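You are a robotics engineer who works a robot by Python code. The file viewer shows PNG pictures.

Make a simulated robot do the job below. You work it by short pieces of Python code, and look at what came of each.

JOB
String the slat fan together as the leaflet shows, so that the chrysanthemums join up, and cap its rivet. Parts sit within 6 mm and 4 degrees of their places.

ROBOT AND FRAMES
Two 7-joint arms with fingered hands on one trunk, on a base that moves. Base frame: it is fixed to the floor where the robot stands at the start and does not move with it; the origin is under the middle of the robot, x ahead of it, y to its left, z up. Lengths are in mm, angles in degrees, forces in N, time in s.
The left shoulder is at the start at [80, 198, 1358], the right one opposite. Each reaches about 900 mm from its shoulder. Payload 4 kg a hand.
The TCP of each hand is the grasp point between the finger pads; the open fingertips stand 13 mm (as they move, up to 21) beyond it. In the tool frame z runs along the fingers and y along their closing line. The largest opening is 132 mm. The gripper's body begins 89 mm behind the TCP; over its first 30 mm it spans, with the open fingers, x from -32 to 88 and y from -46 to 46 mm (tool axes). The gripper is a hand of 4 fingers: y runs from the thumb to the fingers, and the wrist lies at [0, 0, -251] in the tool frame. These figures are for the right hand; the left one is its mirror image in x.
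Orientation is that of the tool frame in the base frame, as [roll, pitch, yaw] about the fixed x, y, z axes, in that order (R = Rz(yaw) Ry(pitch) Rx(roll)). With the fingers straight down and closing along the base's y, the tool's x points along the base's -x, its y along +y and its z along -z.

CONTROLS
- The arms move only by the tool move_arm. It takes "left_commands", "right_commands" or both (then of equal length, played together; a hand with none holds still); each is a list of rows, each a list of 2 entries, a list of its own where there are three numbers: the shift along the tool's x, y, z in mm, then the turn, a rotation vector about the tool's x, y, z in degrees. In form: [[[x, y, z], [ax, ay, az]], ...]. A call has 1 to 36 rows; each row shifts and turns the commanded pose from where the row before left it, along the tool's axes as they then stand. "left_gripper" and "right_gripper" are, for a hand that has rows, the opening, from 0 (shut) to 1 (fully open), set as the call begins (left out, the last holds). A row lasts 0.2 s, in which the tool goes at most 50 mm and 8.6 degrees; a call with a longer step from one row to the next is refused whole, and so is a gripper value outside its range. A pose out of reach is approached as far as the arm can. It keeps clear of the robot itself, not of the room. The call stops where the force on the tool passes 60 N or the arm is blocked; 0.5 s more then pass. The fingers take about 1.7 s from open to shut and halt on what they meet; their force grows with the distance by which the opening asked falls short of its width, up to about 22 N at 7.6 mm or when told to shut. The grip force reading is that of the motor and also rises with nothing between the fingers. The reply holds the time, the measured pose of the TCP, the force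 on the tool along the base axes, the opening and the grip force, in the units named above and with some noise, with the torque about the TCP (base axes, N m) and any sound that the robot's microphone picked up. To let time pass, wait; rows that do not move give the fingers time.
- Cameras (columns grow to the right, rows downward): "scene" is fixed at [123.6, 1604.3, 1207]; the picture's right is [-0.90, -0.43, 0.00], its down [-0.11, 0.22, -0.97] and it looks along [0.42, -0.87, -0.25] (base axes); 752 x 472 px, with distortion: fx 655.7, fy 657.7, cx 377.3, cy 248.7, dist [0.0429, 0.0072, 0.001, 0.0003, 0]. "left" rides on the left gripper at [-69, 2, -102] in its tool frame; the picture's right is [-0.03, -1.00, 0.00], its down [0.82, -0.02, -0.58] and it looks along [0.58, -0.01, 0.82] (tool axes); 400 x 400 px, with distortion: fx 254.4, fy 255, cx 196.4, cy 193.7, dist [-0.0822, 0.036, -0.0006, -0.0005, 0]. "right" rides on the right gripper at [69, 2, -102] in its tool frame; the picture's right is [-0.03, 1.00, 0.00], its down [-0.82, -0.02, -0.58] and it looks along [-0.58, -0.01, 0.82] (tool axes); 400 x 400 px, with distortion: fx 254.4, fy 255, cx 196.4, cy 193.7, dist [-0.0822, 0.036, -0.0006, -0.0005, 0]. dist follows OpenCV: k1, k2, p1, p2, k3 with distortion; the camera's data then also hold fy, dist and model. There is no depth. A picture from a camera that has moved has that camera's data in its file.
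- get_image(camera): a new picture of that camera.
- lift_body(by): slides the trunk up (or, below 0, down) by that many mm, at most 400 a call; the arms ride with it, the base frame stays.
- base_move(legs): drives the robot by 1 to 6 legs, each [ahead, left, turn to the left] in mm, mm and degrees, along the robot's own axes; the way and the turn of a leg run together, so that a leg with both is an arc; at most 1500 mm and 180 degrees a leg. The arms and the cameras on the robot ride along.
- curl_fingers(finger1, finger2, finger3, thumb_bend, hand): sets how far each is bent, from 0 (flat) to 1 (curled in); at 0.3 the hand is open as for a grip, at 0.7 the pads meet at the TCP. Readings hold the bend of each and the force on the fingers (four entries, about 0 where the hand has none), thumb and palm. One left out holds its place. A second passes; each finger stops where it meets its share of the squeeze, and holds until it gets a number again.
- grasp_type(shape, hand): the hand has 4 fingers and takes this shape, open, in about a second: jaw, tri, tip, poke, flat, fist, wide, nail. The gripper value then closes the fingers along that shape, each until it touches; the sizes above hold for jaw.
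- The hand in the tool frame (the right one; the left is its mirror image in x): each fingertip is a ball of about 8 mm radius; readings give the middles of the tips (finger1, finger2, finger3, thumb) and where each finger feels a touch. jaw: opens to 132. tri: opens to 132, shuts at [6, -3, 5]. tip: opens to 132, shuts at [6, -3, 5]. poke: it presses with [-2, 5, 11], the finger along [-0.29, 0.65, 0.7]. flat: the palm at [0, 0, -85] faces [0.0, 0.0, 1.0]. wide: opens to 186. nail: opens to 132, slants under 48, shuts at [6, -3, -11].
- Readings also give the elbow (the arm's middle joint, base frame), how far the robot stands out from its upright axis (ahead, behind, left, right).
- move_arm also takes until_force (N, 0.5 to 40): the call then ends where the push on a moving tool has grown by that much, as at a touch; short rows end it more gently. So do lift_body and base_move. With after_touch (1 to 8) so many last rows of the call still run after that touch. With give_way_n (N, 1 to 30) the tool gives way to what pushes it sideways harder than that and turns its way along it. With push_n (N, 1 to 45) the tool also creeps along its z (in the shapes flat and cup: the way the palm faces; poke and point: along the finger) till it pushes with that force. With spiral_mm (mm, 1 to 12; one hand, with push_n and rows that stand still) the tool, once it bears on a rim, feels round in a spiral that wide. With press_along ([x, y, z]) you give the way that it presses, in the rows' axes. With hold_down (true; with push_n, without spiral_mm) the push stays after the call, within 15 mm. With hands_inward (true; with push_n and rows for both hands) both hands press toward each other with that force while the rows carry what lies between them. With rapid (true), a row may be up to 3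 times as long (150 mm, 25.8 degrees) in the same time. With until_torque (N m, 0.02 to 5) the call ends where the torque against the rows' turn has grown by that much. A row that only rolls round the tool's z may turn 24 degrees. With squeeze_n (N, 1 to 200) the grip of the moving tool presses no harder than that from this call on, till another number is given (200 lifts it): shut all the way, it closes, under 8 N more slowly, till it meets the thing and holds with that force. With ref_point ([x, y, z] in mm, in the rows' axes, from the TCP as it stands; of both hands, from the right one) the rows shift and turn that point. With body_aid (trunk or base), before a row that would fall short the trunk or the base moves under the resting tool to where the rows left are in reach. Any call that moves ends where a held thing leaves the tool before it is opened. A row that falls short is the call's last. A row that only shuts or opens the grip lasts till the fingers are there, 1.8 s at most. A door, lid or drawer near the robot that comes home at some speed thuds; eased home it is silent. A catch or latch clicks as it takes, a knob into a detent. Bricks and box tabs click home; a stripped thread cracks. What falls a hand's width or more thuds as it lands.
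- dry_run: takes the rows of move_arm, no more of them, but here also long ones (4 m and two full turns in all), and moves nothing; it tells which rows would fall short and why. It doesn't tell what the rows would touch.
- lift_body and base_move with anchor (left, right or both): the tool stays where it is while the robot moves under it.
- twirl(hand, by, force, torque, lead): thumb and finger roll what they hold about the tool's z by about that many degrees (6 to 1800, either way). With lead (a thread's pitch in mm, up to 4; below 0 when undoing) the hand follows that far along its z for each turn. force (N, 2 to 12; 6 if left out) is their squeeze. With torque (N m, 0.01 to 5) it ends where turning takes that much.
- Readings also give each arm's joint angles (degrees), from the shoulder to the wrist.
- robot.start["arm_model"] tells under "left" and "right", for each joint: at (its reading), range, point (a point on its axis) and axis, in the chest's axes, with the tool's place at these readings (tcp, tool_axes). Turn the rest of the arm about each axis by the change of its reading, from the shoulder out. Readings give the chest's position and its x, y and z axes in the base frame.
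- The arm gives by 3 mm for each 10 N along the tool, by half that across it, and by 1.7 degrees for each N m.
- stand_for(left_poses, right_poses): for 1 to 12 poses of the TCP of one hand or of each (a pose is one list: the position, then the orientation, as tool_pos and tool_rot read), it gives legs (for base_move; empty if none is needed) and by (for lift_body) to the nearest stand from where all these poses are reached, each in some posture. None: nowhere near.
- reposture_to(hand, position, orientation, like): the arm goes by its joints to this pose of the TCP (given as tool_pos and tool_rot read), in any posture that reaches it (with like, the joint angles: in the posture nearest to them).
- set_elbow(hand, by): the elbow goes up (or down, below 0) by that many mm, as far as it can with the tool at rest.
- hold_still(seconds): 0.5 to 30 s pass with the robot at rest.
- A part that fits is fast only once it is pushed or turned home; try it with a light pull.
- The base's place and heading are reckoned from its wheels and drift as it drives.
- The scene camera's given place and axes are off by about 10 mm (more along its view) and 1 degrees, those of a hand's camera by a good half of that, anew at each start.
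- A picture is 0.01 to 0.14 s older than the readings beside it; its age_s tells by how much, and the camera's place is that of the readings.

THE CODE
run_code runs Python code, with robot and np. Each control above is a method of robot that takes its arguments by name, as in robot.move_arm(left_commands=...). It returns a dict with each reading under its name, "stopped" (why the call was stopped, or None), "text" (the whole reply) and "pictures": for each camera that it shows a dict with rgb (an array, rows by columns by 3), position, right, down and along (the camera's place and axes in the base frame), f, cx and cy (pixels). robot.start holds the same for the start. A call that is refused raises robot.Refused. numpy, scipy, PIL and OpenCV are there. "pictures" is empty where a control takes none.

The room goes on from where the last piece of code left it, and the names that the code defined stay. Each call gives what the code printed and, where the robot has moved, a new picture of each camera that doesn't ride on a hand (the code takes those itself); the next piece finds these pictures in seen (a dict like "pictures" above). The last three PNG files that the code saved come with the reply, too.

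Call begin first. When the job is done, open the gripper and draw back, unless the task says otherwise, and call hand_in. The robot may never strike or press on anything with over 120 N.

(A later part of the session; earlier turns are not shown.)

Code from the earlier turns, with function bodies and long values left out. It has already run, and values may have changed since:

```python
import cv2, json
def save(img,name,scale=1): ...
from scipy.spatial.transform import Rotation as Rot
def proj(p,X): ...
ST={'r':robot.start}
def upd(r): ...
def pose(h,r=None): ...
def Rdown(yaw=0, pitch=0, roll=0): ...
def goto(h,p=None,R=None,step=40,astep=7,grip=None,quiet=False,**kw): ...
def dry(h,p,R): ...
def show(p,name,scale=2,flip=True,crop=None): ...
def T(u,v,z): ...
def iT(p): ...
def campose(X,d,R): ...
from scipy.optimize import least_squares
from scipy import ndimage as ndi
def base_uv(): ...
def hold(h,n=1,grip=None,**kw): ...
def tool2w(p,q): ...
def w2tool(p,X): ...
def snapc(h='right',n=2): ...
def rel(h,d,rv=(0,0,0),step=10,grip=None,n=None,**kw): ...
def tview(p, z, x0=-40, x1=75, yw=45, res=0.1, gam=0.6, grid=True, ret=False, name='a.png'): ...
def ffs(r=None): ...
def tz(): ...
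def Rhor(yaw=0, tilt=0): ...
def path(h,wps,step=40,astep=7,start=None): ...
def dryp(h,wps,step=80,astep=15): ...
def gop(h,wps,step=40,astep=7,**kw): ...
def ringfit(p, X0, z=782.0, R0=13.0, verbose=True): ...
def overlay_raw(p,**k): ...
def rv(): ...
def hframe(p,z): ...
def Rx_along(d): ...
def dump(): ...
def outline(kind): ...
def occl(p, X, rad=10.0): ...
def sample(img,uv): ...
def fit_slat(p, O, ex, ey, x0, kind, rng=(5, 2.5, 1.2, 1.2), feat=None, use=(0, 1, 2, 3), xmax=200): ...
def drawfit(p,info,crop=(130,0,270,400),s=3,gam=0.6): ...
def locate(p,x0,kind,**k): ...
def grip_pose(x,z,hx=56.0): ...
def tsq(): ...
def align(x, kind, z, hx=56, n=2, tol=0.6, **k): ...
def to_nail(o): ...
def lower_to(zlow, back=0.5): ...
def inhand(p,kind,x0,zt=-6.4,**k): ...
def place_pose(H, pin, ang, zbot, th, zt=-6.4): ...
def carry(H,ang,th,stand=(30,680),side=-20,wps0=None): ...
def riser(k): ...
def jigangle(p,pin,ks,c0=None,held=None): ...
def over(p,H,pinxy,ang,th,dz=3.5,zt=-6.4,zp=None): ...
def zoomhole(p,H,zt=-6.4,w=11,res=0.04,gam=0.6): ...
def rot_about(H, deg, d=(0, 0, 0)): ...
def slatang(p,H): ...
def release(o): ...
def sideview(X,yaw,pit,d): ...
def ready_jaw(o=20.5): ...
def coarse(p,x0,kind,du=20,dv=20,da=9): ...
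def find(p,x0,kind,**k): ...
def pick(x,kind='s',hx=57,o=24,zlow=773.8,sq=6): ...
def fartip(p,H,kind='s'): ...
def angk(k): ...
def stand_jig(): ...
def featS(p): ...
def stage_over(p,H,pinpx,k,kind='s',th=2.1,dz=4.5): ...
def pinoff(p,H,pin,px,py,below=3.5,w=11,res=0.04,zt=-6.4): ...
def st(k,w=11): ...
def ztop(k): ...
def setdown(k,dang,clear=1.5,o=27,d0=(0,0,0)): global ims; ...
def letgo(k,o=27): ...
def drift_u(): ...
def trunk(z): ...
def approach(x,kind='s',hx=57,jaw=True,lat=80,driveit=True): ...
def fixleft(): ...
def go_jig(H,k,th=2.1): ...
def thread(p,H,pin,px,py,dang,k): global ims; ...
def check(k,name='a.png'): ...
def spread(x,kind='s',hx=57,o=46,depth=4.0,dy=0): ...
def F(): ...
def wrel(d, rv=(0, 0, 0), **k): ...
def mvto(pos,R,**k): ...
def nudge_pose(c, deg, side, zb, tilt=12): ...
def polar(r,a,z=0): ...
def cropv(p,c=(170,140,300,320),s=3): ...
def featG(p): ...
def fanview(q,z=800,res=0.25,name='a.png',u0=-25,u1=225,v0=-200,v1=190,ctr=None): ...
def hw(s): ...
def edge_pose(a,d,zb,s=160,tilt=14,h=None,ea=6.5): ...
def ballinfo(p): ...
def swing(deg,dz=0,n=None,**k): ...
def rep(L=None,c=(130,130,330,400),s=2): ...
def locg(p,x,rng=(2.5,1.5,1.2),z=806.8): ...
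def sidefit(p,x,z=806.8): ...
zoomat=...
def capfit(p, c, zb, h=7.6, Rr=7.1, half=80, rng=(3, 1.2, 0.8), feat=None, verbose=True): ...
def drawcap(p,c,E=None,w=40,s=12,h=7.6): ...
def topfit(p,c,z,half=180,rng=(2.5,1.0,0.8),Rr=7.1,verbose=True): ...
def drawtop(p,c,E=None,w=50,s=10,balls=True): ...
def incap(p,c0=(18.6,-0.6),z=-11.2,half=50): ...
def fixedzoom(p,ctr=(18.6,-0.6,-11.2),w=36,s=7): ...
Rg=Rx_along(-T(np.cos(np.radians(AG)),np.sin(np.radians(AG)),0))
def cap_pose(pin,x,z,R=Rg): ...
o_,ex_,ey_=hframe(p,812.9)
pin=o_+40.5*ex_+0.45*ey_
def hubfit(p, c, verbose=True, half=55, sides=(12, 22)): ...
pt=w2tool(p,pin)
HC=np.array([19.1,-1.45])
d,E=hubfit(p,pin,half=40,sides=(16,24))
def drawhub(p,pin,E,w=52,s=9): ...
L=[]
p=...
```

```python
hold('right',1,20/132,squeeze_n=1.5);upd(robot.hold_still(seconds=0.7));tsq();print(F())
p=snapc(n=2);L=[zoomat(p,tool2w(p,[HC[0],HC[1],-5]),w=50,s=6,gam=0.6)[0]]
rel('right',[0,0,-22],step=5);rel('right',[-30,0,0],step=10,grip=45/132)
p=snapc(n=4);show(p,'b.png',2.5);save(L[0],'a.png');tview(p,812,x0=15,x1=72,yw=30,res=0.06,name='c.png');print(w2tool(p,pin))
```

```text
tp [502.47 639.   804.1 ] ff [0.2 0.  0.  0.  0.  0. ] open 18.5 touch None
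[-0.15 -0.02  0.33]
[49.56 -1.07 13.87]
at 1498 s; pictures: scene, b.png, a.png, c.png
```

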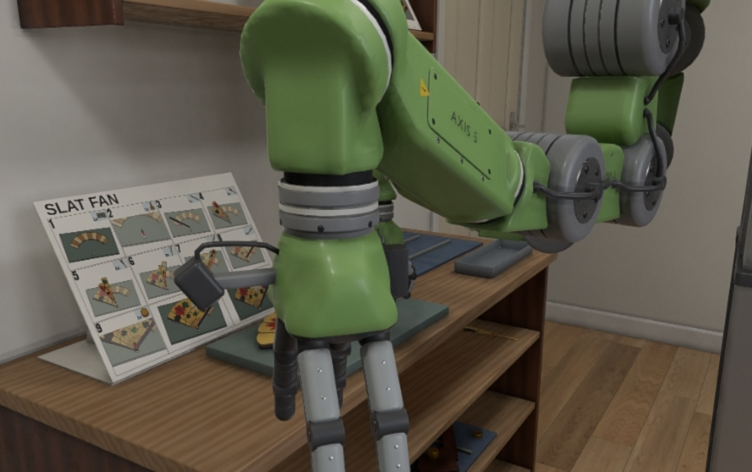

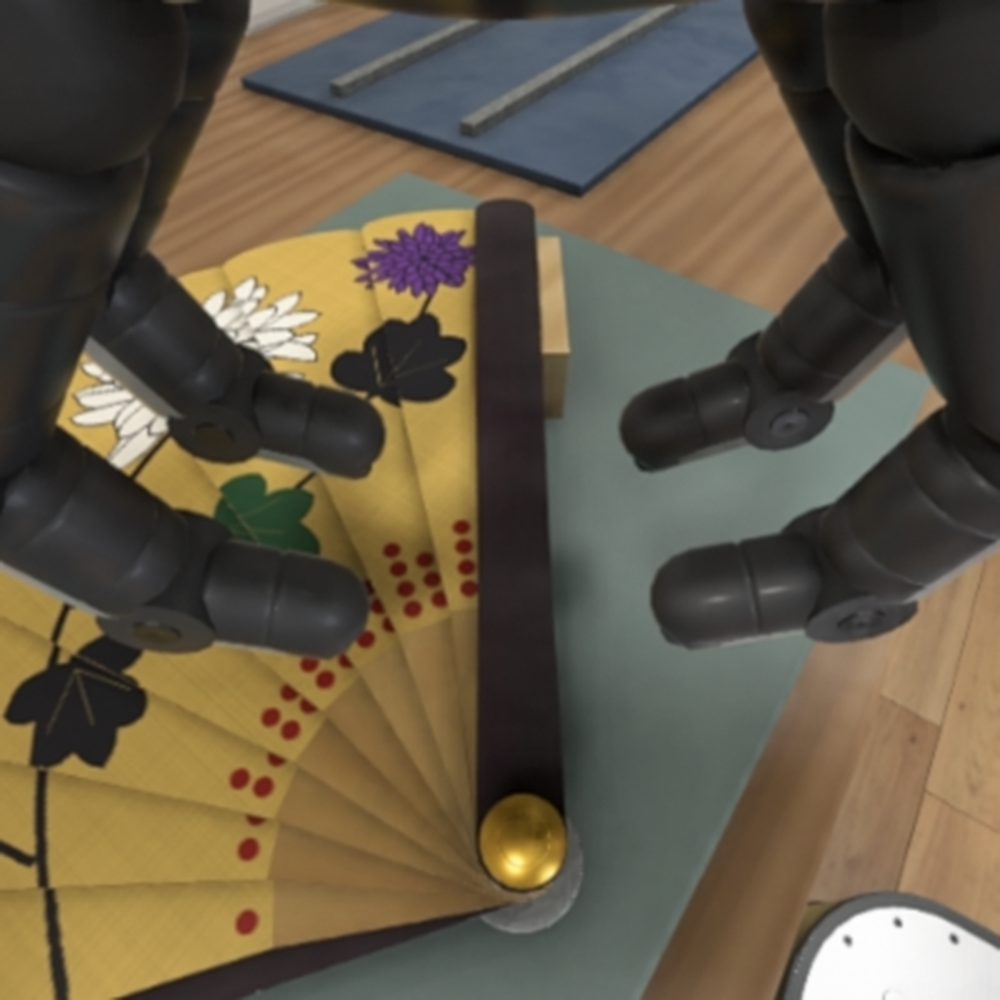

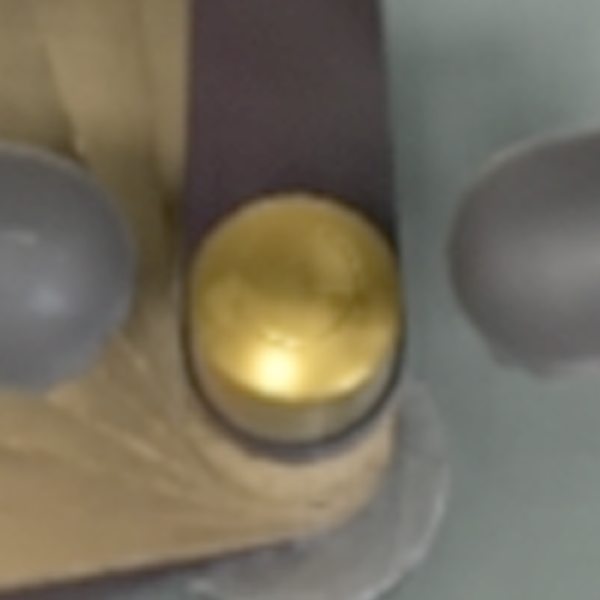

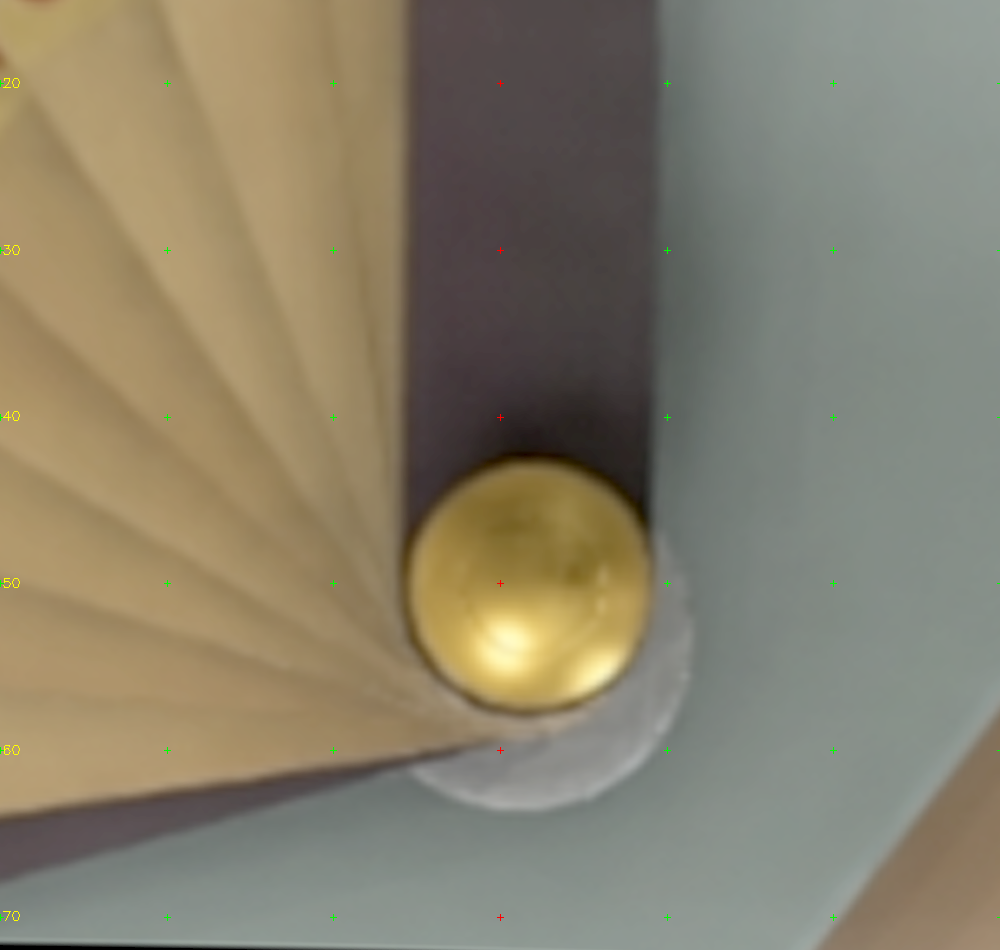

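```python
Cc,ct,E=topfit(p,pin,812.4)
def hubside(name='a.png',yaw=0):
    upd(robot.grasp_type(shape='wide',hand='right'))
    X=np.r_[pin[:2],802.];R=Rdown(-7+yaw,-40);pp=campose(X+[0,0,4],180,R)
    lo=min((pp+R.apply(t))[2] for t in [(18,101,-3),(88,0,-110),(35,110,-60)])
    if lo<795 or not dry('right',pp,R).startswith('every'): print('skip',lo);return None
    p0,R0=pose('right')
    gop('right',[(np.r_[p0[:2],max(p0[2],865)],R0),(pp+[0,0,55],R),(pp,R)],step=20);q=snapc(n=8)
    im,M=zoomat(q,X,w=34,s=14)
    n=Rot.from_euler('z',yaw,degrees=True).apply(T(0,-13,0))
    for z in range(780,818,2):
        a=M@np.r_[proj(q,np.r_[pin[:2],z]+n)[0],1];cv2.line(im,(int(a[0]),int(a[1])),(int(a[0])+(20 if z%10==0 else 8),int(a[1])),(255,0,0),1)
        if z%10==0: cv2.putText(im,str(z),(int(a[0])+22,int(a[1])+4),0,0.5,(255,255,0),1)
    save(im,name);print(F());return q
rel('right',[0,0,-30],step=15)
qs1=hubside()
```

```text
cap [489.96 654.57 812.4 ] in tool [50.06 -1.83 14.37] dR 0.19 rms 0.06
[0.26 0.05 0.14]
at 1504 s; pictures: scene, a.png
```

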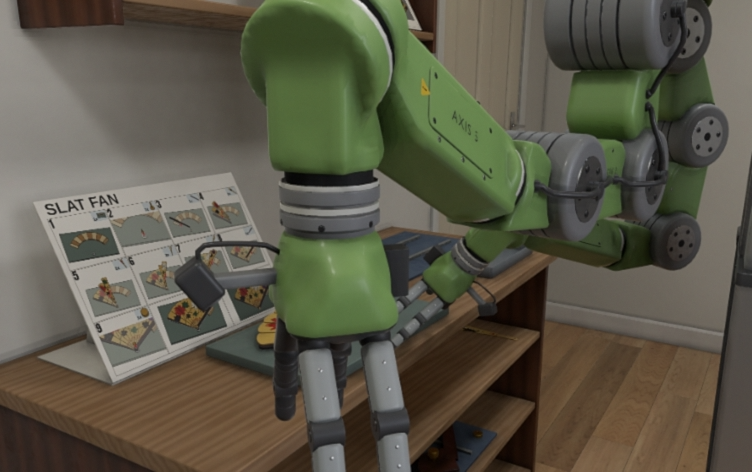

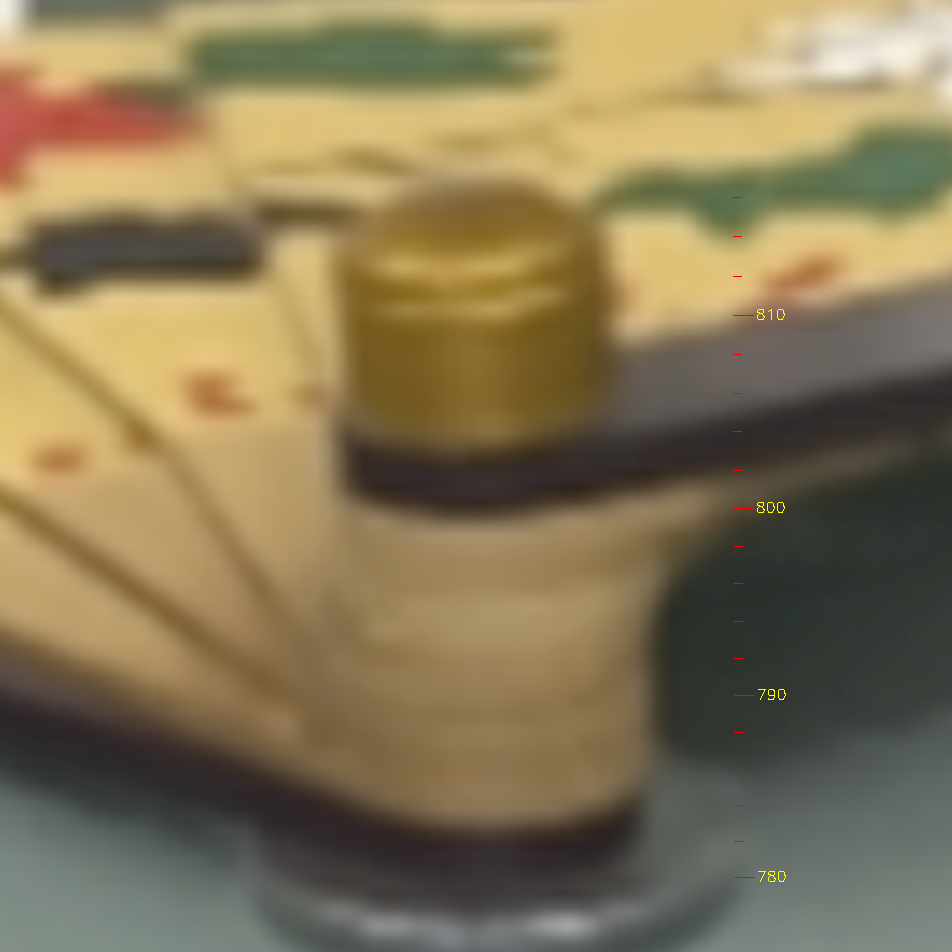

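```python
p0,R0=pose('right')
pos=cap_pose(Cc,48,832)
gop('right',[(p0+[0,0,55],R0),(pos+[0,0,35],Rg),(pos,Rg)],step=20)
upd(robot.grasp_type(shape='nail',hand='right'));hold('right',1,0.0,squeeze_n=200);upd(robot.hold_still(seconds=1.5));tsq()
p=snapc(n=4);Cc,ct,E=topfit(p,Cc,812.4);dA,E=hubfit(p,Cc,half=40,sides=(12,22));pA=p
print(ST['r']['right_fingertips'])
rel('right',[ct[0]-18.5,ct[1]+0.6,0],step=10);p=snapc(n=1);rel('right',[0,0,p['tp'][2]-816.5],step=4)
p=snapc(n=3);print(w2tool(p,Cc),F());show(p,'b.png',2.5);save(zoomat(p,tool2w(p,[18.5,-0.6,-3]),w=55,s=8,gam=0.6)[0],'a.png')
```

```text
tp [516.76 615.36 832.6 ] ff [0.  0.  0.1 0.  0.  0. ] open 0.0 touch None
cap [490.07 654.68 812.4 ] in tool [47.9  -0.9  20.63] dR 0.17 rms 0.07
hub offset [-0.62 -0.1 ] rms 0.11
[[17.6, 3.9, -11.6], [-18.6, 5.7, -10.4], [-17.9, -4.9, -11.9], [18.8, -5.9, -11.7]]
[18.29  0.37  3.02] [-0.16  0.14  0.03]
at 1519 s; pictures: scene, b.png, a.png
```

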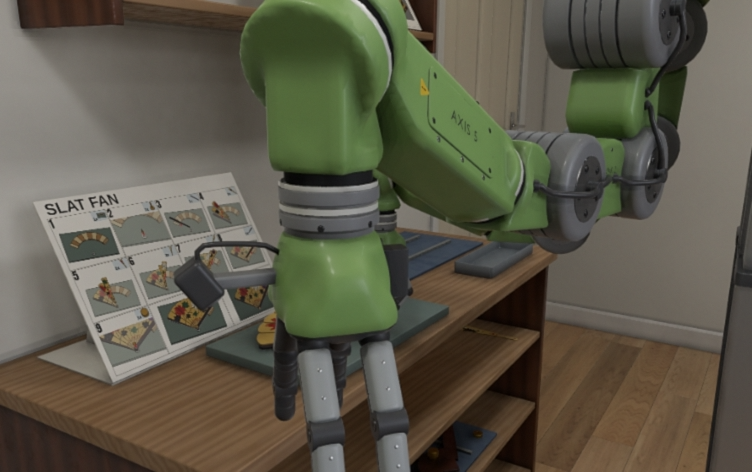

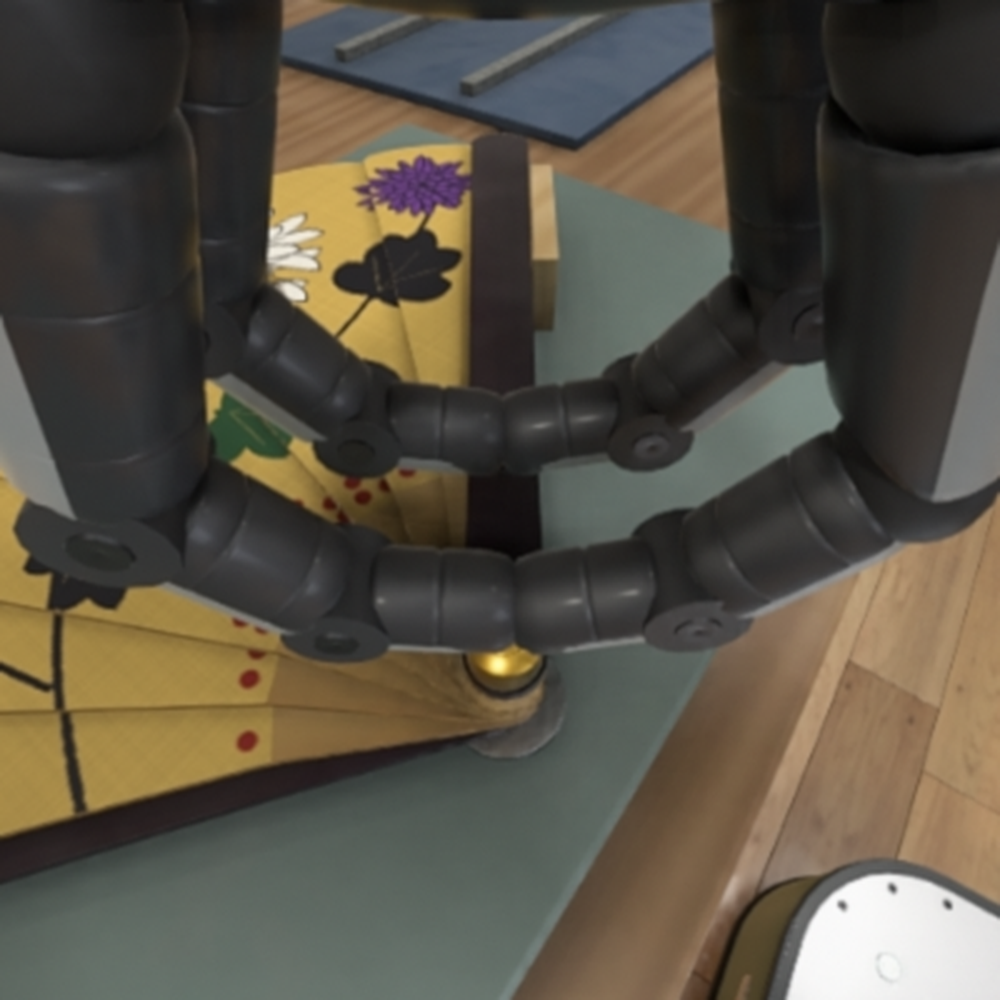

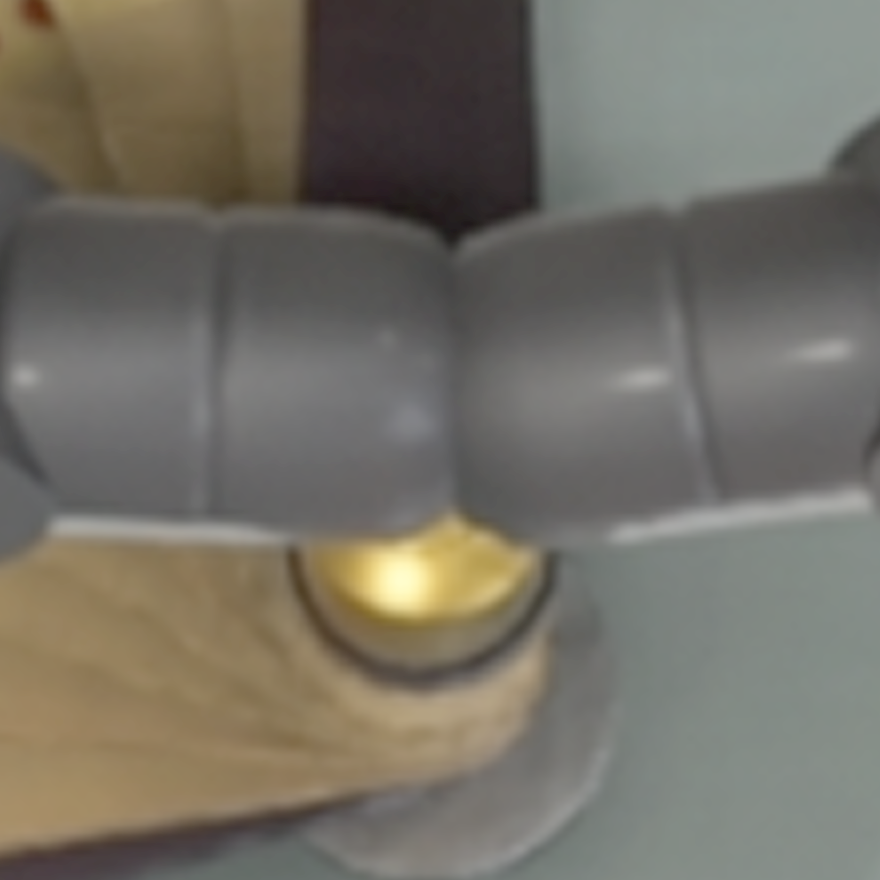

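```python
def snd(r):
    keys=[k for k in r if 'sound' in k or 'heard' in k or 'micro' in k]
    return [(k,r[k]) for k in keys]
rel('right',[0,1.3,0.8])
L=[]
for i in range(12):
    r=rel('right',[0,0,0.6]);s1=snd(r);f=F();p=snapc(n=1)
    print(i,f,round(p['tp'][2],1),w2tool(p,Cc)[:2],ffs()[[0,4]],s1,snd(ST['r']))
    if f[2]>1: L.append(zoomat(p,tool2w(p,[18.5,-0.6,0]),w=45,s=5,gam=0.6)[0])
    if f[2]>8 or np.hypot(*f[:2])>2.5: break
if L: save(np.hstack(L[-4:]),'a.png')
```

```text
0 [ 0.21 -0.31  0.02] 814.4 [19.04 -0.63] [0.1 0. ] [] []
1 [-0.06 -0.13  0.21] 813.5 [18.87 -1.03] [0.1 0. ] [] []
2 [ 0.3  -0.1   0.45] 813.5 [18.87 -1.03] [0. 0.] [] []
3 [0.59 0.22 1.04] 813.5 [19.02 -0.62] [0.1 0. ] [] []
4 [ 0.05 -0.68  1.45] 813.5 [18.81 -0.77] [0. 0.] [] []
5 [-0.32 -1.16  3.33] 813.3 [18.66 -1.16] [0. 0.] [] []
6 [-0.5  -1.6   6.04] 813.0 [18.57 -1.1 ] [0.1 0. ] [] []
7 [-0.15 -1.63  6.11] 813.0 [18.57 -0.76] [0.  0.1] [] []
  NOTE: heard: snap
8 [-1.58 -2.3   7.75] 812.8 [18.77 -0.98] [0. 0.] [('heard', 'snap')] []
at 1532 s; pictures: scene, a.png
```

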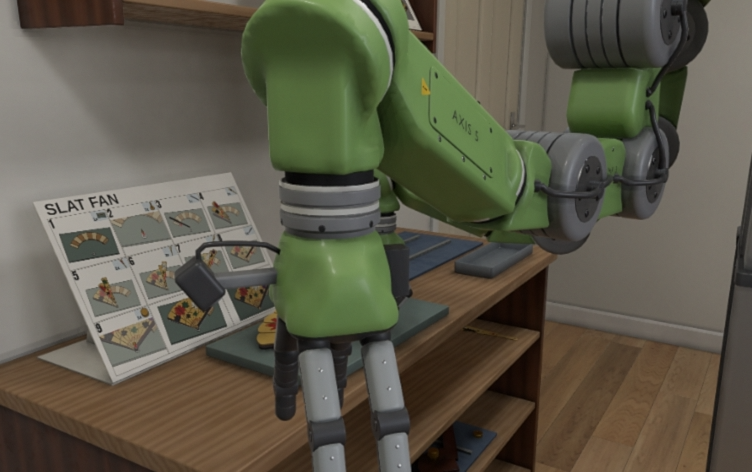

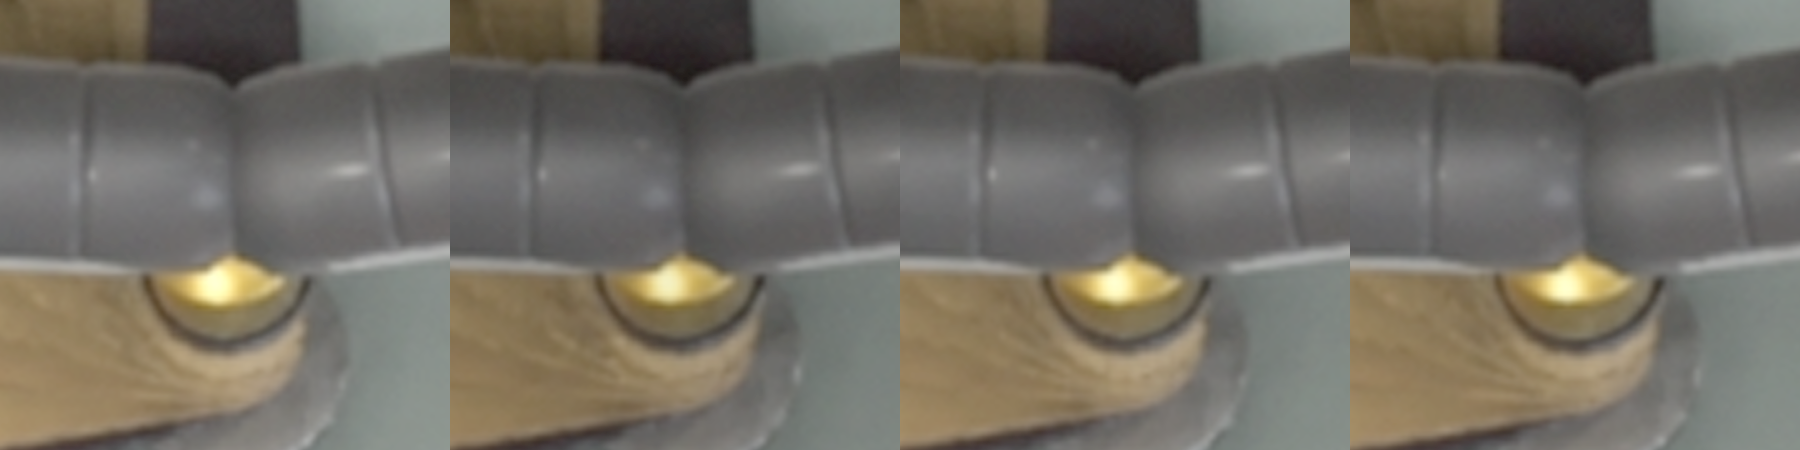

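```python
for i in range(3):
    lat=p['tR'].inv().apply([f[0],f[1],0])*0.12
    r=rel('right',[lat[0],lat[1],0.6]);f=F();p=snapc(n=1);print(f,round(p['tp'][2],1),w2tool(p,Cc)[:2],snd(r),snd(ST['r']))
    if f[2]>11.5 or np.hypot(*f[:2])>3.5: break
rel('right',[0,0,-7],step=1);print(F());rel('right',[0,0,-40],step=10)
qs2=hubside()
```

```text
[-0.4  -1.86  8.  ] 812.5 [18.88 -0.03] [] []
[-0.03 -1.65  9.92] 812.3 [18.95  0.  ] [] []
[-1.39 -2.16 11.58] 810.9 [19.33 -1.05] [] []
[0.15 0.05 0.35]
[-0.24 -0.02  0.03]
at 1546 s; pictures: scene, a.png
```

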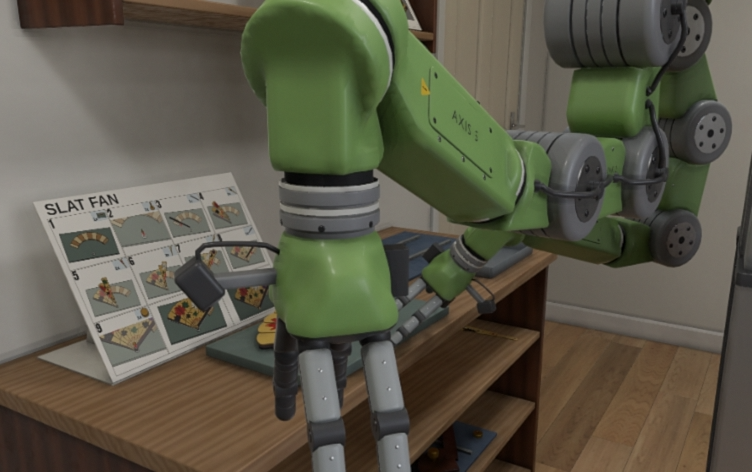

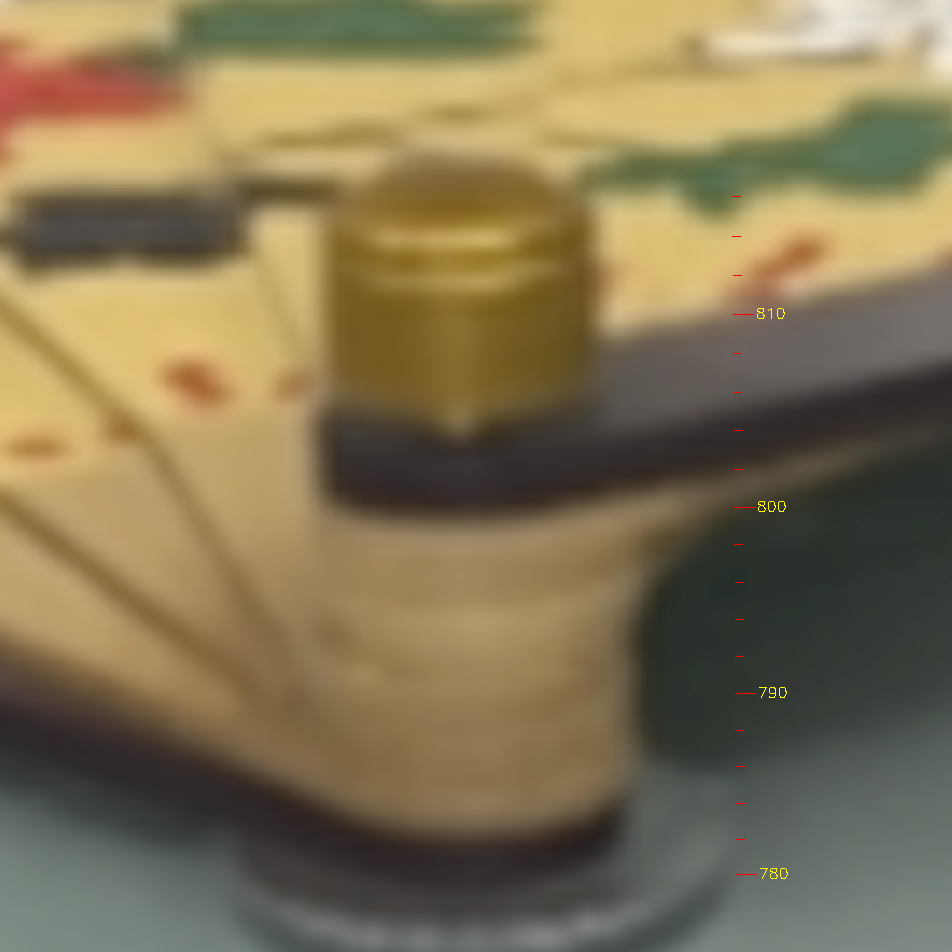

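```python
p0,R0=pose('right')
c=polar(110,-6,800);R=Rdown(-7-6,16);pp=campose(c,235,R);print(iT(pp),dry('right',pp,R)[:40])
gop('right',[(p0+[0,0,70],R0),(pp,R)],step=20);q=snapc(n=8);show(q,'b.png',3)
Cq,_,_=topfit(q,Cc,813.7);print(iT(Cc))
hub=np.r_[Cq[:2],0]
print('jig',jigangle(q,hub,[10],c0=-4.6))
JCq=float(jigangle(q,hub,[10],c0=-4.6)[0][2])
S=[]
for k in range(0,10):
    a=JCq+(53 if k==0 else (-53 if k==9 else angk(k)));z=785.4 if k==0 else (805.2 if k==9 else 785.5+2.1*k)
    e=T(np.cos(np.radians(a)),np.sin(np.radians(a)),0);n=T(-np.sin(np.radians(a)),np.cos(np.radians(a)),0)
    s=np.arange(218,60,-0.2);t=np.arange(12,-12.01,-0.15)
    h=hw(s) if 0<k<9 else 7.9+0.0145*s
    X=np.r_[hub[:2],z]+s[:,None,None]*e+(h[:,None]+t[None,:])[...,None]*n
    uv=proj(q,X.reshape(-1,3)).reshape(len(s),len(t),2).astype(np.float32)
    im=cv2.remap(q['rgb'],uv[...,0],uv[...,1],cv2.INTER_CUBIC)
    g=im.astype(float);g=np.clip(g+2.0*(g-cv2.GaussianBlur(g,(0,0),14)),0,255).astype(np.uint8)
    for tt in (-6,0,6): g[::12,int((12-tt)/0.15)]=(255,0,0) if tt==0 else (0,0,255)
    g[:,-2:]=255;cv2.putText(g,str(k),(4,16),0,0.6,(255,255,255),2);S.append(g)
save(np.hstack(S),'a.png')
```

```text
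[561.07 648.   904.7 ] every row is in reach
right fingertips a
cap [490.49 654.34 813.7 ] in tool [ 44.18   0.66 108.46] dR 0.22 rms 0.13
[490.07 654.68 812.4 ]
jig [(10, 17, np.float64(-4.8), np.float64(7.1))]
at 1550 s; pictures: scene, b.png, a.png
```

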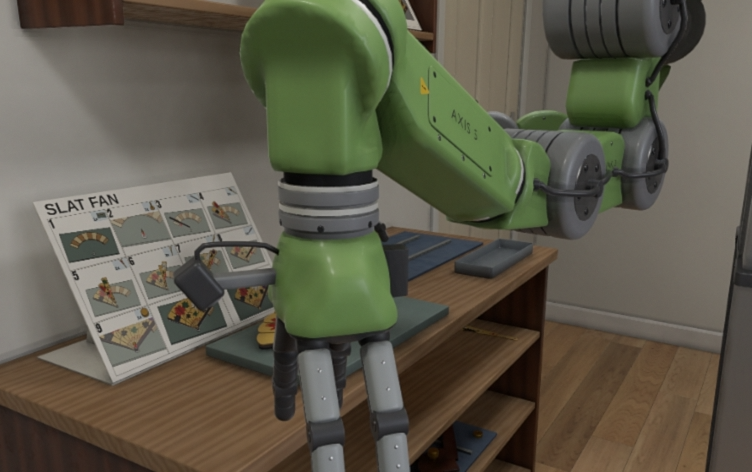

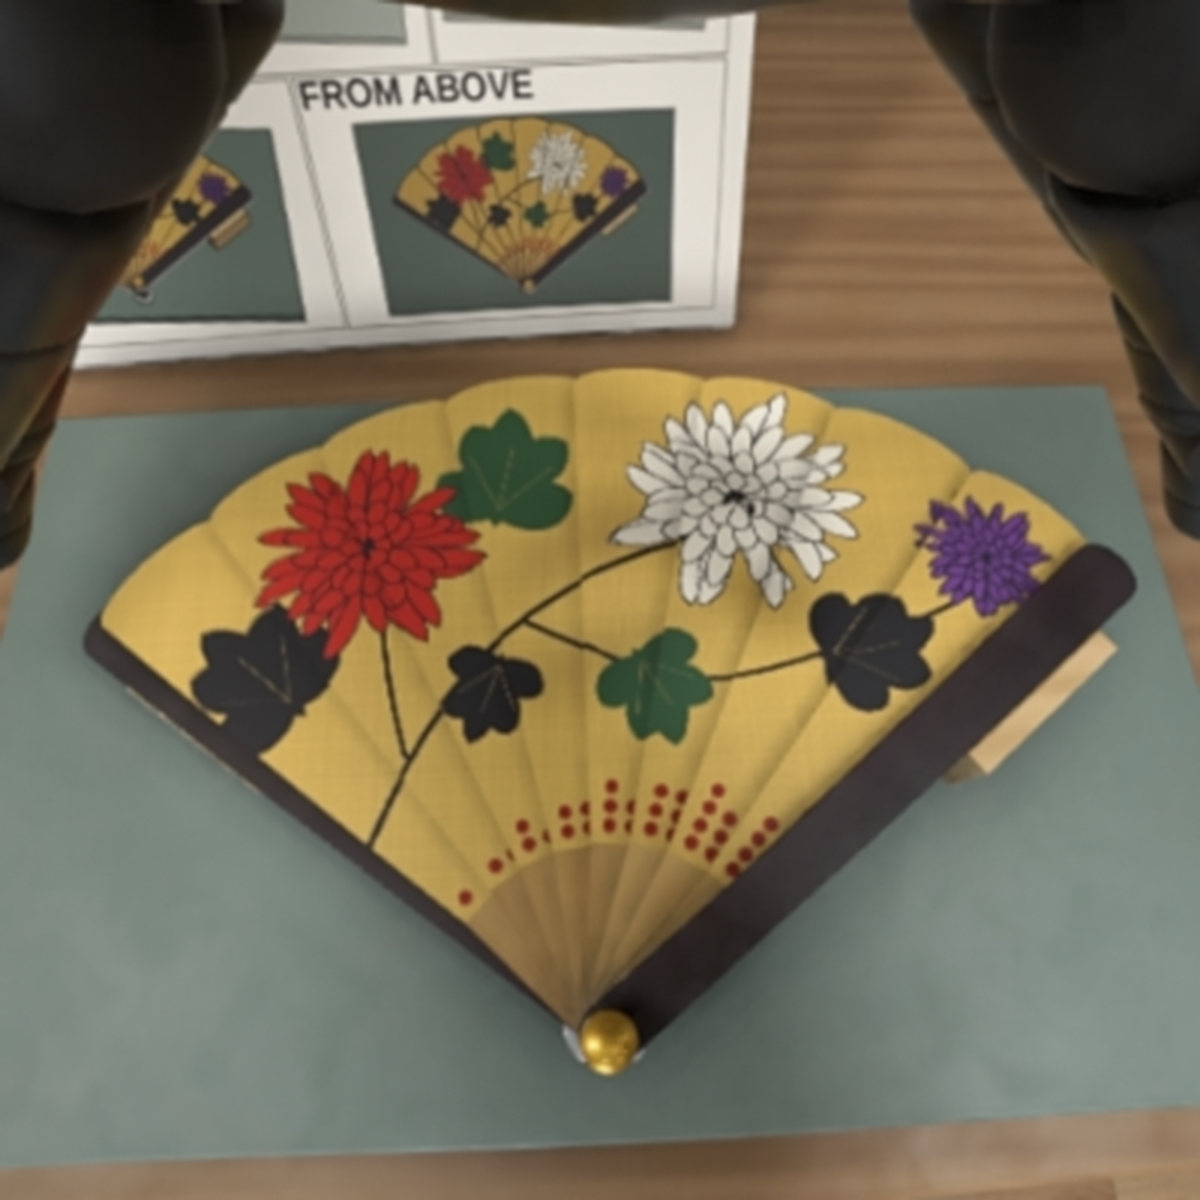

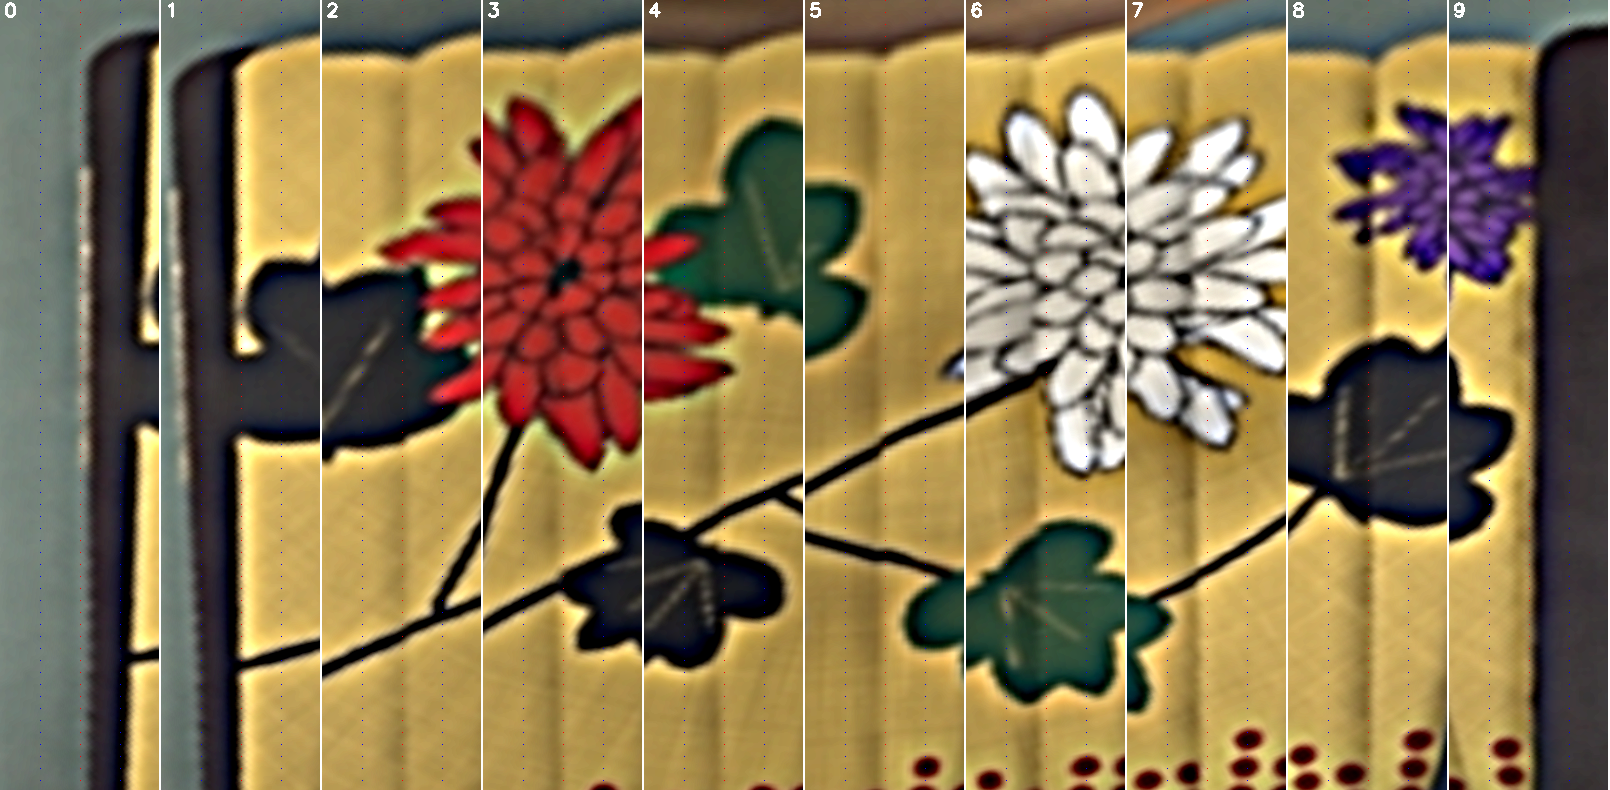

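```python
print(pose('right'))
print(pose('left'))
try:
    print(dry('right',T(400,520,950),Rdown(-7,0)))
except Exception as e:
    print('ERR',repr(e))
```

```text
(array([637.2, 573.4, 906.1]), Rotation.from_matrix(array([[-0.94,  0.22, -0.26],
                            [ 0.21,  0.98,  0.06],
                            [ 0.27,  0.  , -0.96]])))
(array([ 345.5, 1249.3,  972.9]), Rotation.from_matrix(array([[-0.77, -0.63, -0.  ],
                            [-0.63,  0.77, -0.  ],
                            [ 0.01,  0.  , -1.  ]])))
right hand would fall short: row 4 (row 4: joint 3, 6 at its end (1 is at the shoulder); short by 45.0 mm and 3.0 degrees; the last pose is in reach with the trunk moved by 50.0 mm; with body_aid the robot looks for a place from which the rows are in reach)
right fingertips at the last pose, as now bent (base frame): [[453.0, 571.0, 964.0], [488.0, 568.0, 964.0], [463.0, 363.0, 964.0], [427.0, 370.0, 965.0]]
at 1550 s; pictures: scene
```

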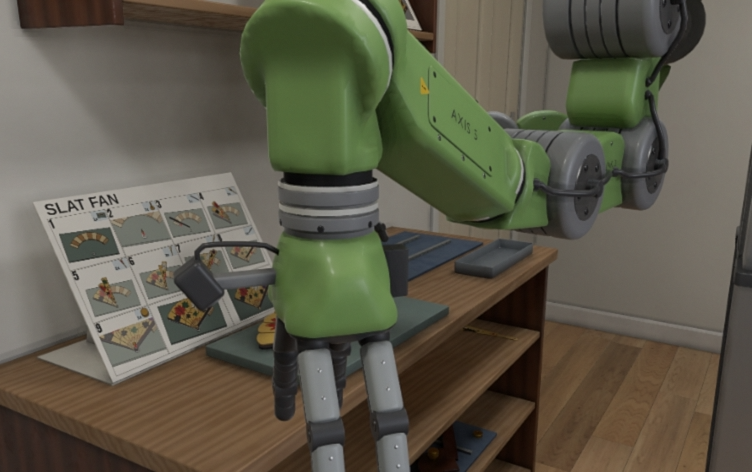

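```python
q=snapc('right',2)
show(q,'a.png',2)
fanview(q,name='b.png')
for tgt,R in [(T(450,560,940),Rdown(-10,10)),(T(430,480,930),Rdown(-7,8)),(T(430,450,930),Rdown(-7,16)),(T(460,600,950),Rdown(-13,16)),(T(420,500,920),Rdown(-7,0))]:
    print(np.round(iT(tgt)), dry('right',tgt,R)[:260].replace('\n',' | '))
print(base_uv())
```

```text
[450. 560. 940.] right hand would fall short: row 3 (row 3: joint 3, 6 at its end (1 is at the shoulder); short by 25.0 mm and 1.0 degrees; the last pose is in reach with the trunk moved by 50.0 mm; with body_aid the robot looks for a place from which the rows are in reach) | ri
[430. 480. 930.] right hand would fall short: row 4 (row 4: joint 3, 6 at its end (1 is at the shoulder); short by 51.0 mm and 2.0 degrees; the last pose is in reach with the trunk moved by 50.0 mm; with body_aid the robot looks for a place from which the rows are in reach) | ri
[430. 450. 930.] right hand would fall short: row 3, 4 (row 3: joint 3, 6 at its end (1 is at the shoulder); short by 24.0 mm and 1.0 degrees; the last pose is in reach with the trunk moved by 50.0 mm; with body_aid the robot looks for a place from which the rows are in reach)
[460. 600. 950.] right hand would fall short: row 3 (row 3: joint 3, 6 at its end (1 is at the shoulder); short by 19.0 mm and 0.0 degrees; the last pose is in reach with the trunk moved by 50.0 mm; with body_aid the robot looks for a place from which the rows are in reach) | ri
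[420. 500. 920.] every row is in reach | right fingertips at the last pose, as now bent (base frame): [[470.0, 549.0, 933.0], [506.0, 545.0, 933.0], [480.0, 341.0, 934.0], [445.0, 347.0, 935.0]]
[ 29.91 661.48   0.3 ]
at 1550 s; pictures: scene, a.png, b.png
```

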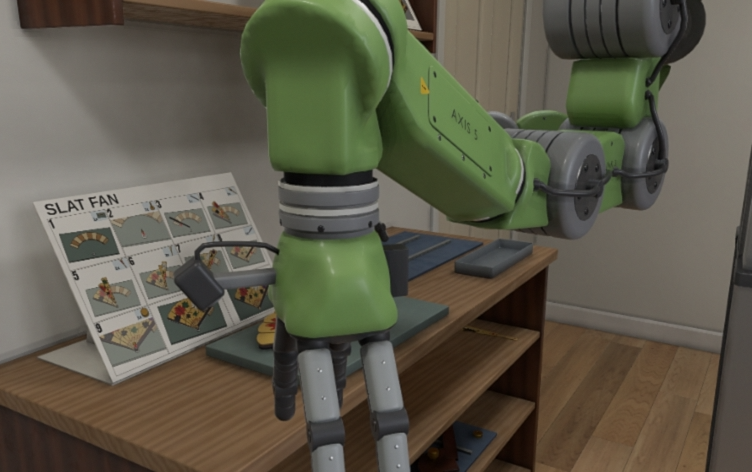

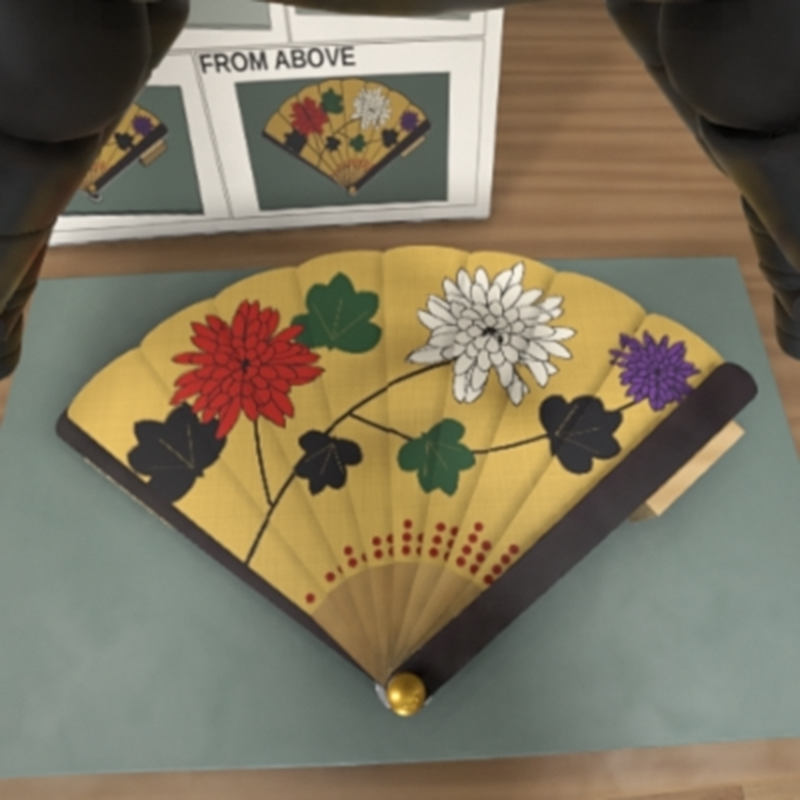

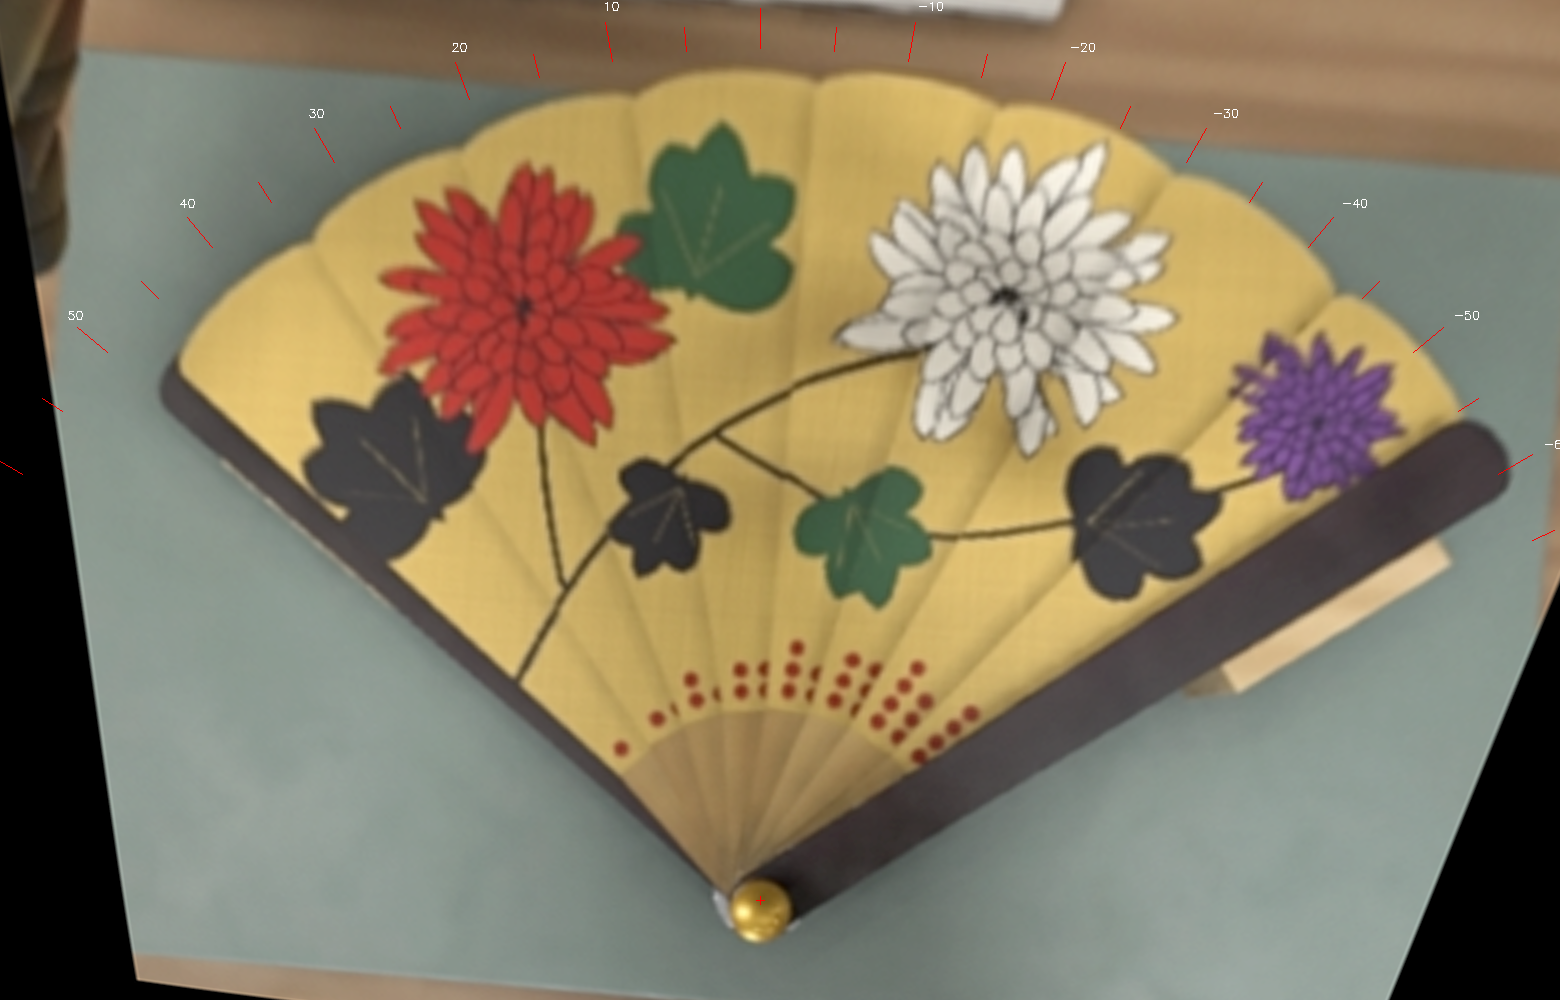

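```python
r=goto('right',T(420,500,920),Rdown(-7,0),step=25,astep=4)
print(r['stopped'])
r=robot.lift_body(by=60); 
try: upd(r)
except Exception as e: print(repr(e))
print(r['text'][:900])
```

```text
right pos [474.7 444.8 918.5] rot [-179.9    0.   172.7] F [-1.  -0.6  0.1] open 185.2 gf 0.1 stop None t 1552.9
None
time: 1554.2
left_tool_pos: [347.1, 1249.0, 1034.2]
left_tool_rot: [180.0, -0.3, -140.7]
left_wrist_force: [0.3, 0.1, 0.7]
left_torque: [-0.02, -0.03, 0.0]
left_opening: 132.0
left_gripper_force: 0.1
left_shape: jaw
left_bend: [0.3, 0.3, 0.3, 0.3]
left_finger forces: [0.0, 0.0, 0.0, 0.0, 0.0, 0.0]
left_fingertips: [[-18.0, 74.0, 5.8], [18.0, 73.4, 4.8], [18.4, -73.2, 5.0], [-17.6, -74.4, 5.7]]
left_joint angles: [78.9, -10.0, 87.8, 39.2, 70.7, -160.2, 127.8]
left_elbow: [256.8, 974.6, 1180.2]
right_tool_pos: [474.7, 444.4, 978.8]
right_tool_rot: [-179.9, 0.0, 172.7]
right_wrist_force: [0.6, -0.1, -0.4]
right_torque: [0.01, 0.03, 0.0]
right_opening: 185.2
right_gripper_force: 0.1
right_shape: wide
right_bend: [0.02, 0.02, 0.02, 0.0]
right_finger forces: [0.0, 0.1, 0.0, 0.1, 0.0, 0.1]
right_fingertips: [[18.3, 101.7, -13.5], [-17.5, 103.5, -13.0], [-17.9, -102.6, -12.8], [18.3, -101.3, -14
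at 1554 s; pictures: scene
```

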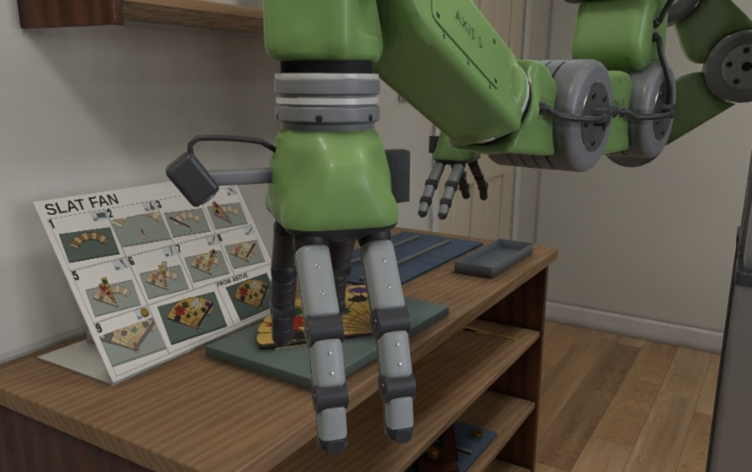

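```python
r=robot.hold_still(seconds=2); upd(r)
q=snapc('right',2)
show(q,'a.png',2)
fanview(q,name='b.png')
p=robot.get_image(camera='left')['pictures']['left']
show(p,'c.png',2)
```

```text
at 1557 s; pictures: scene, a.png, b.png, c.png
```

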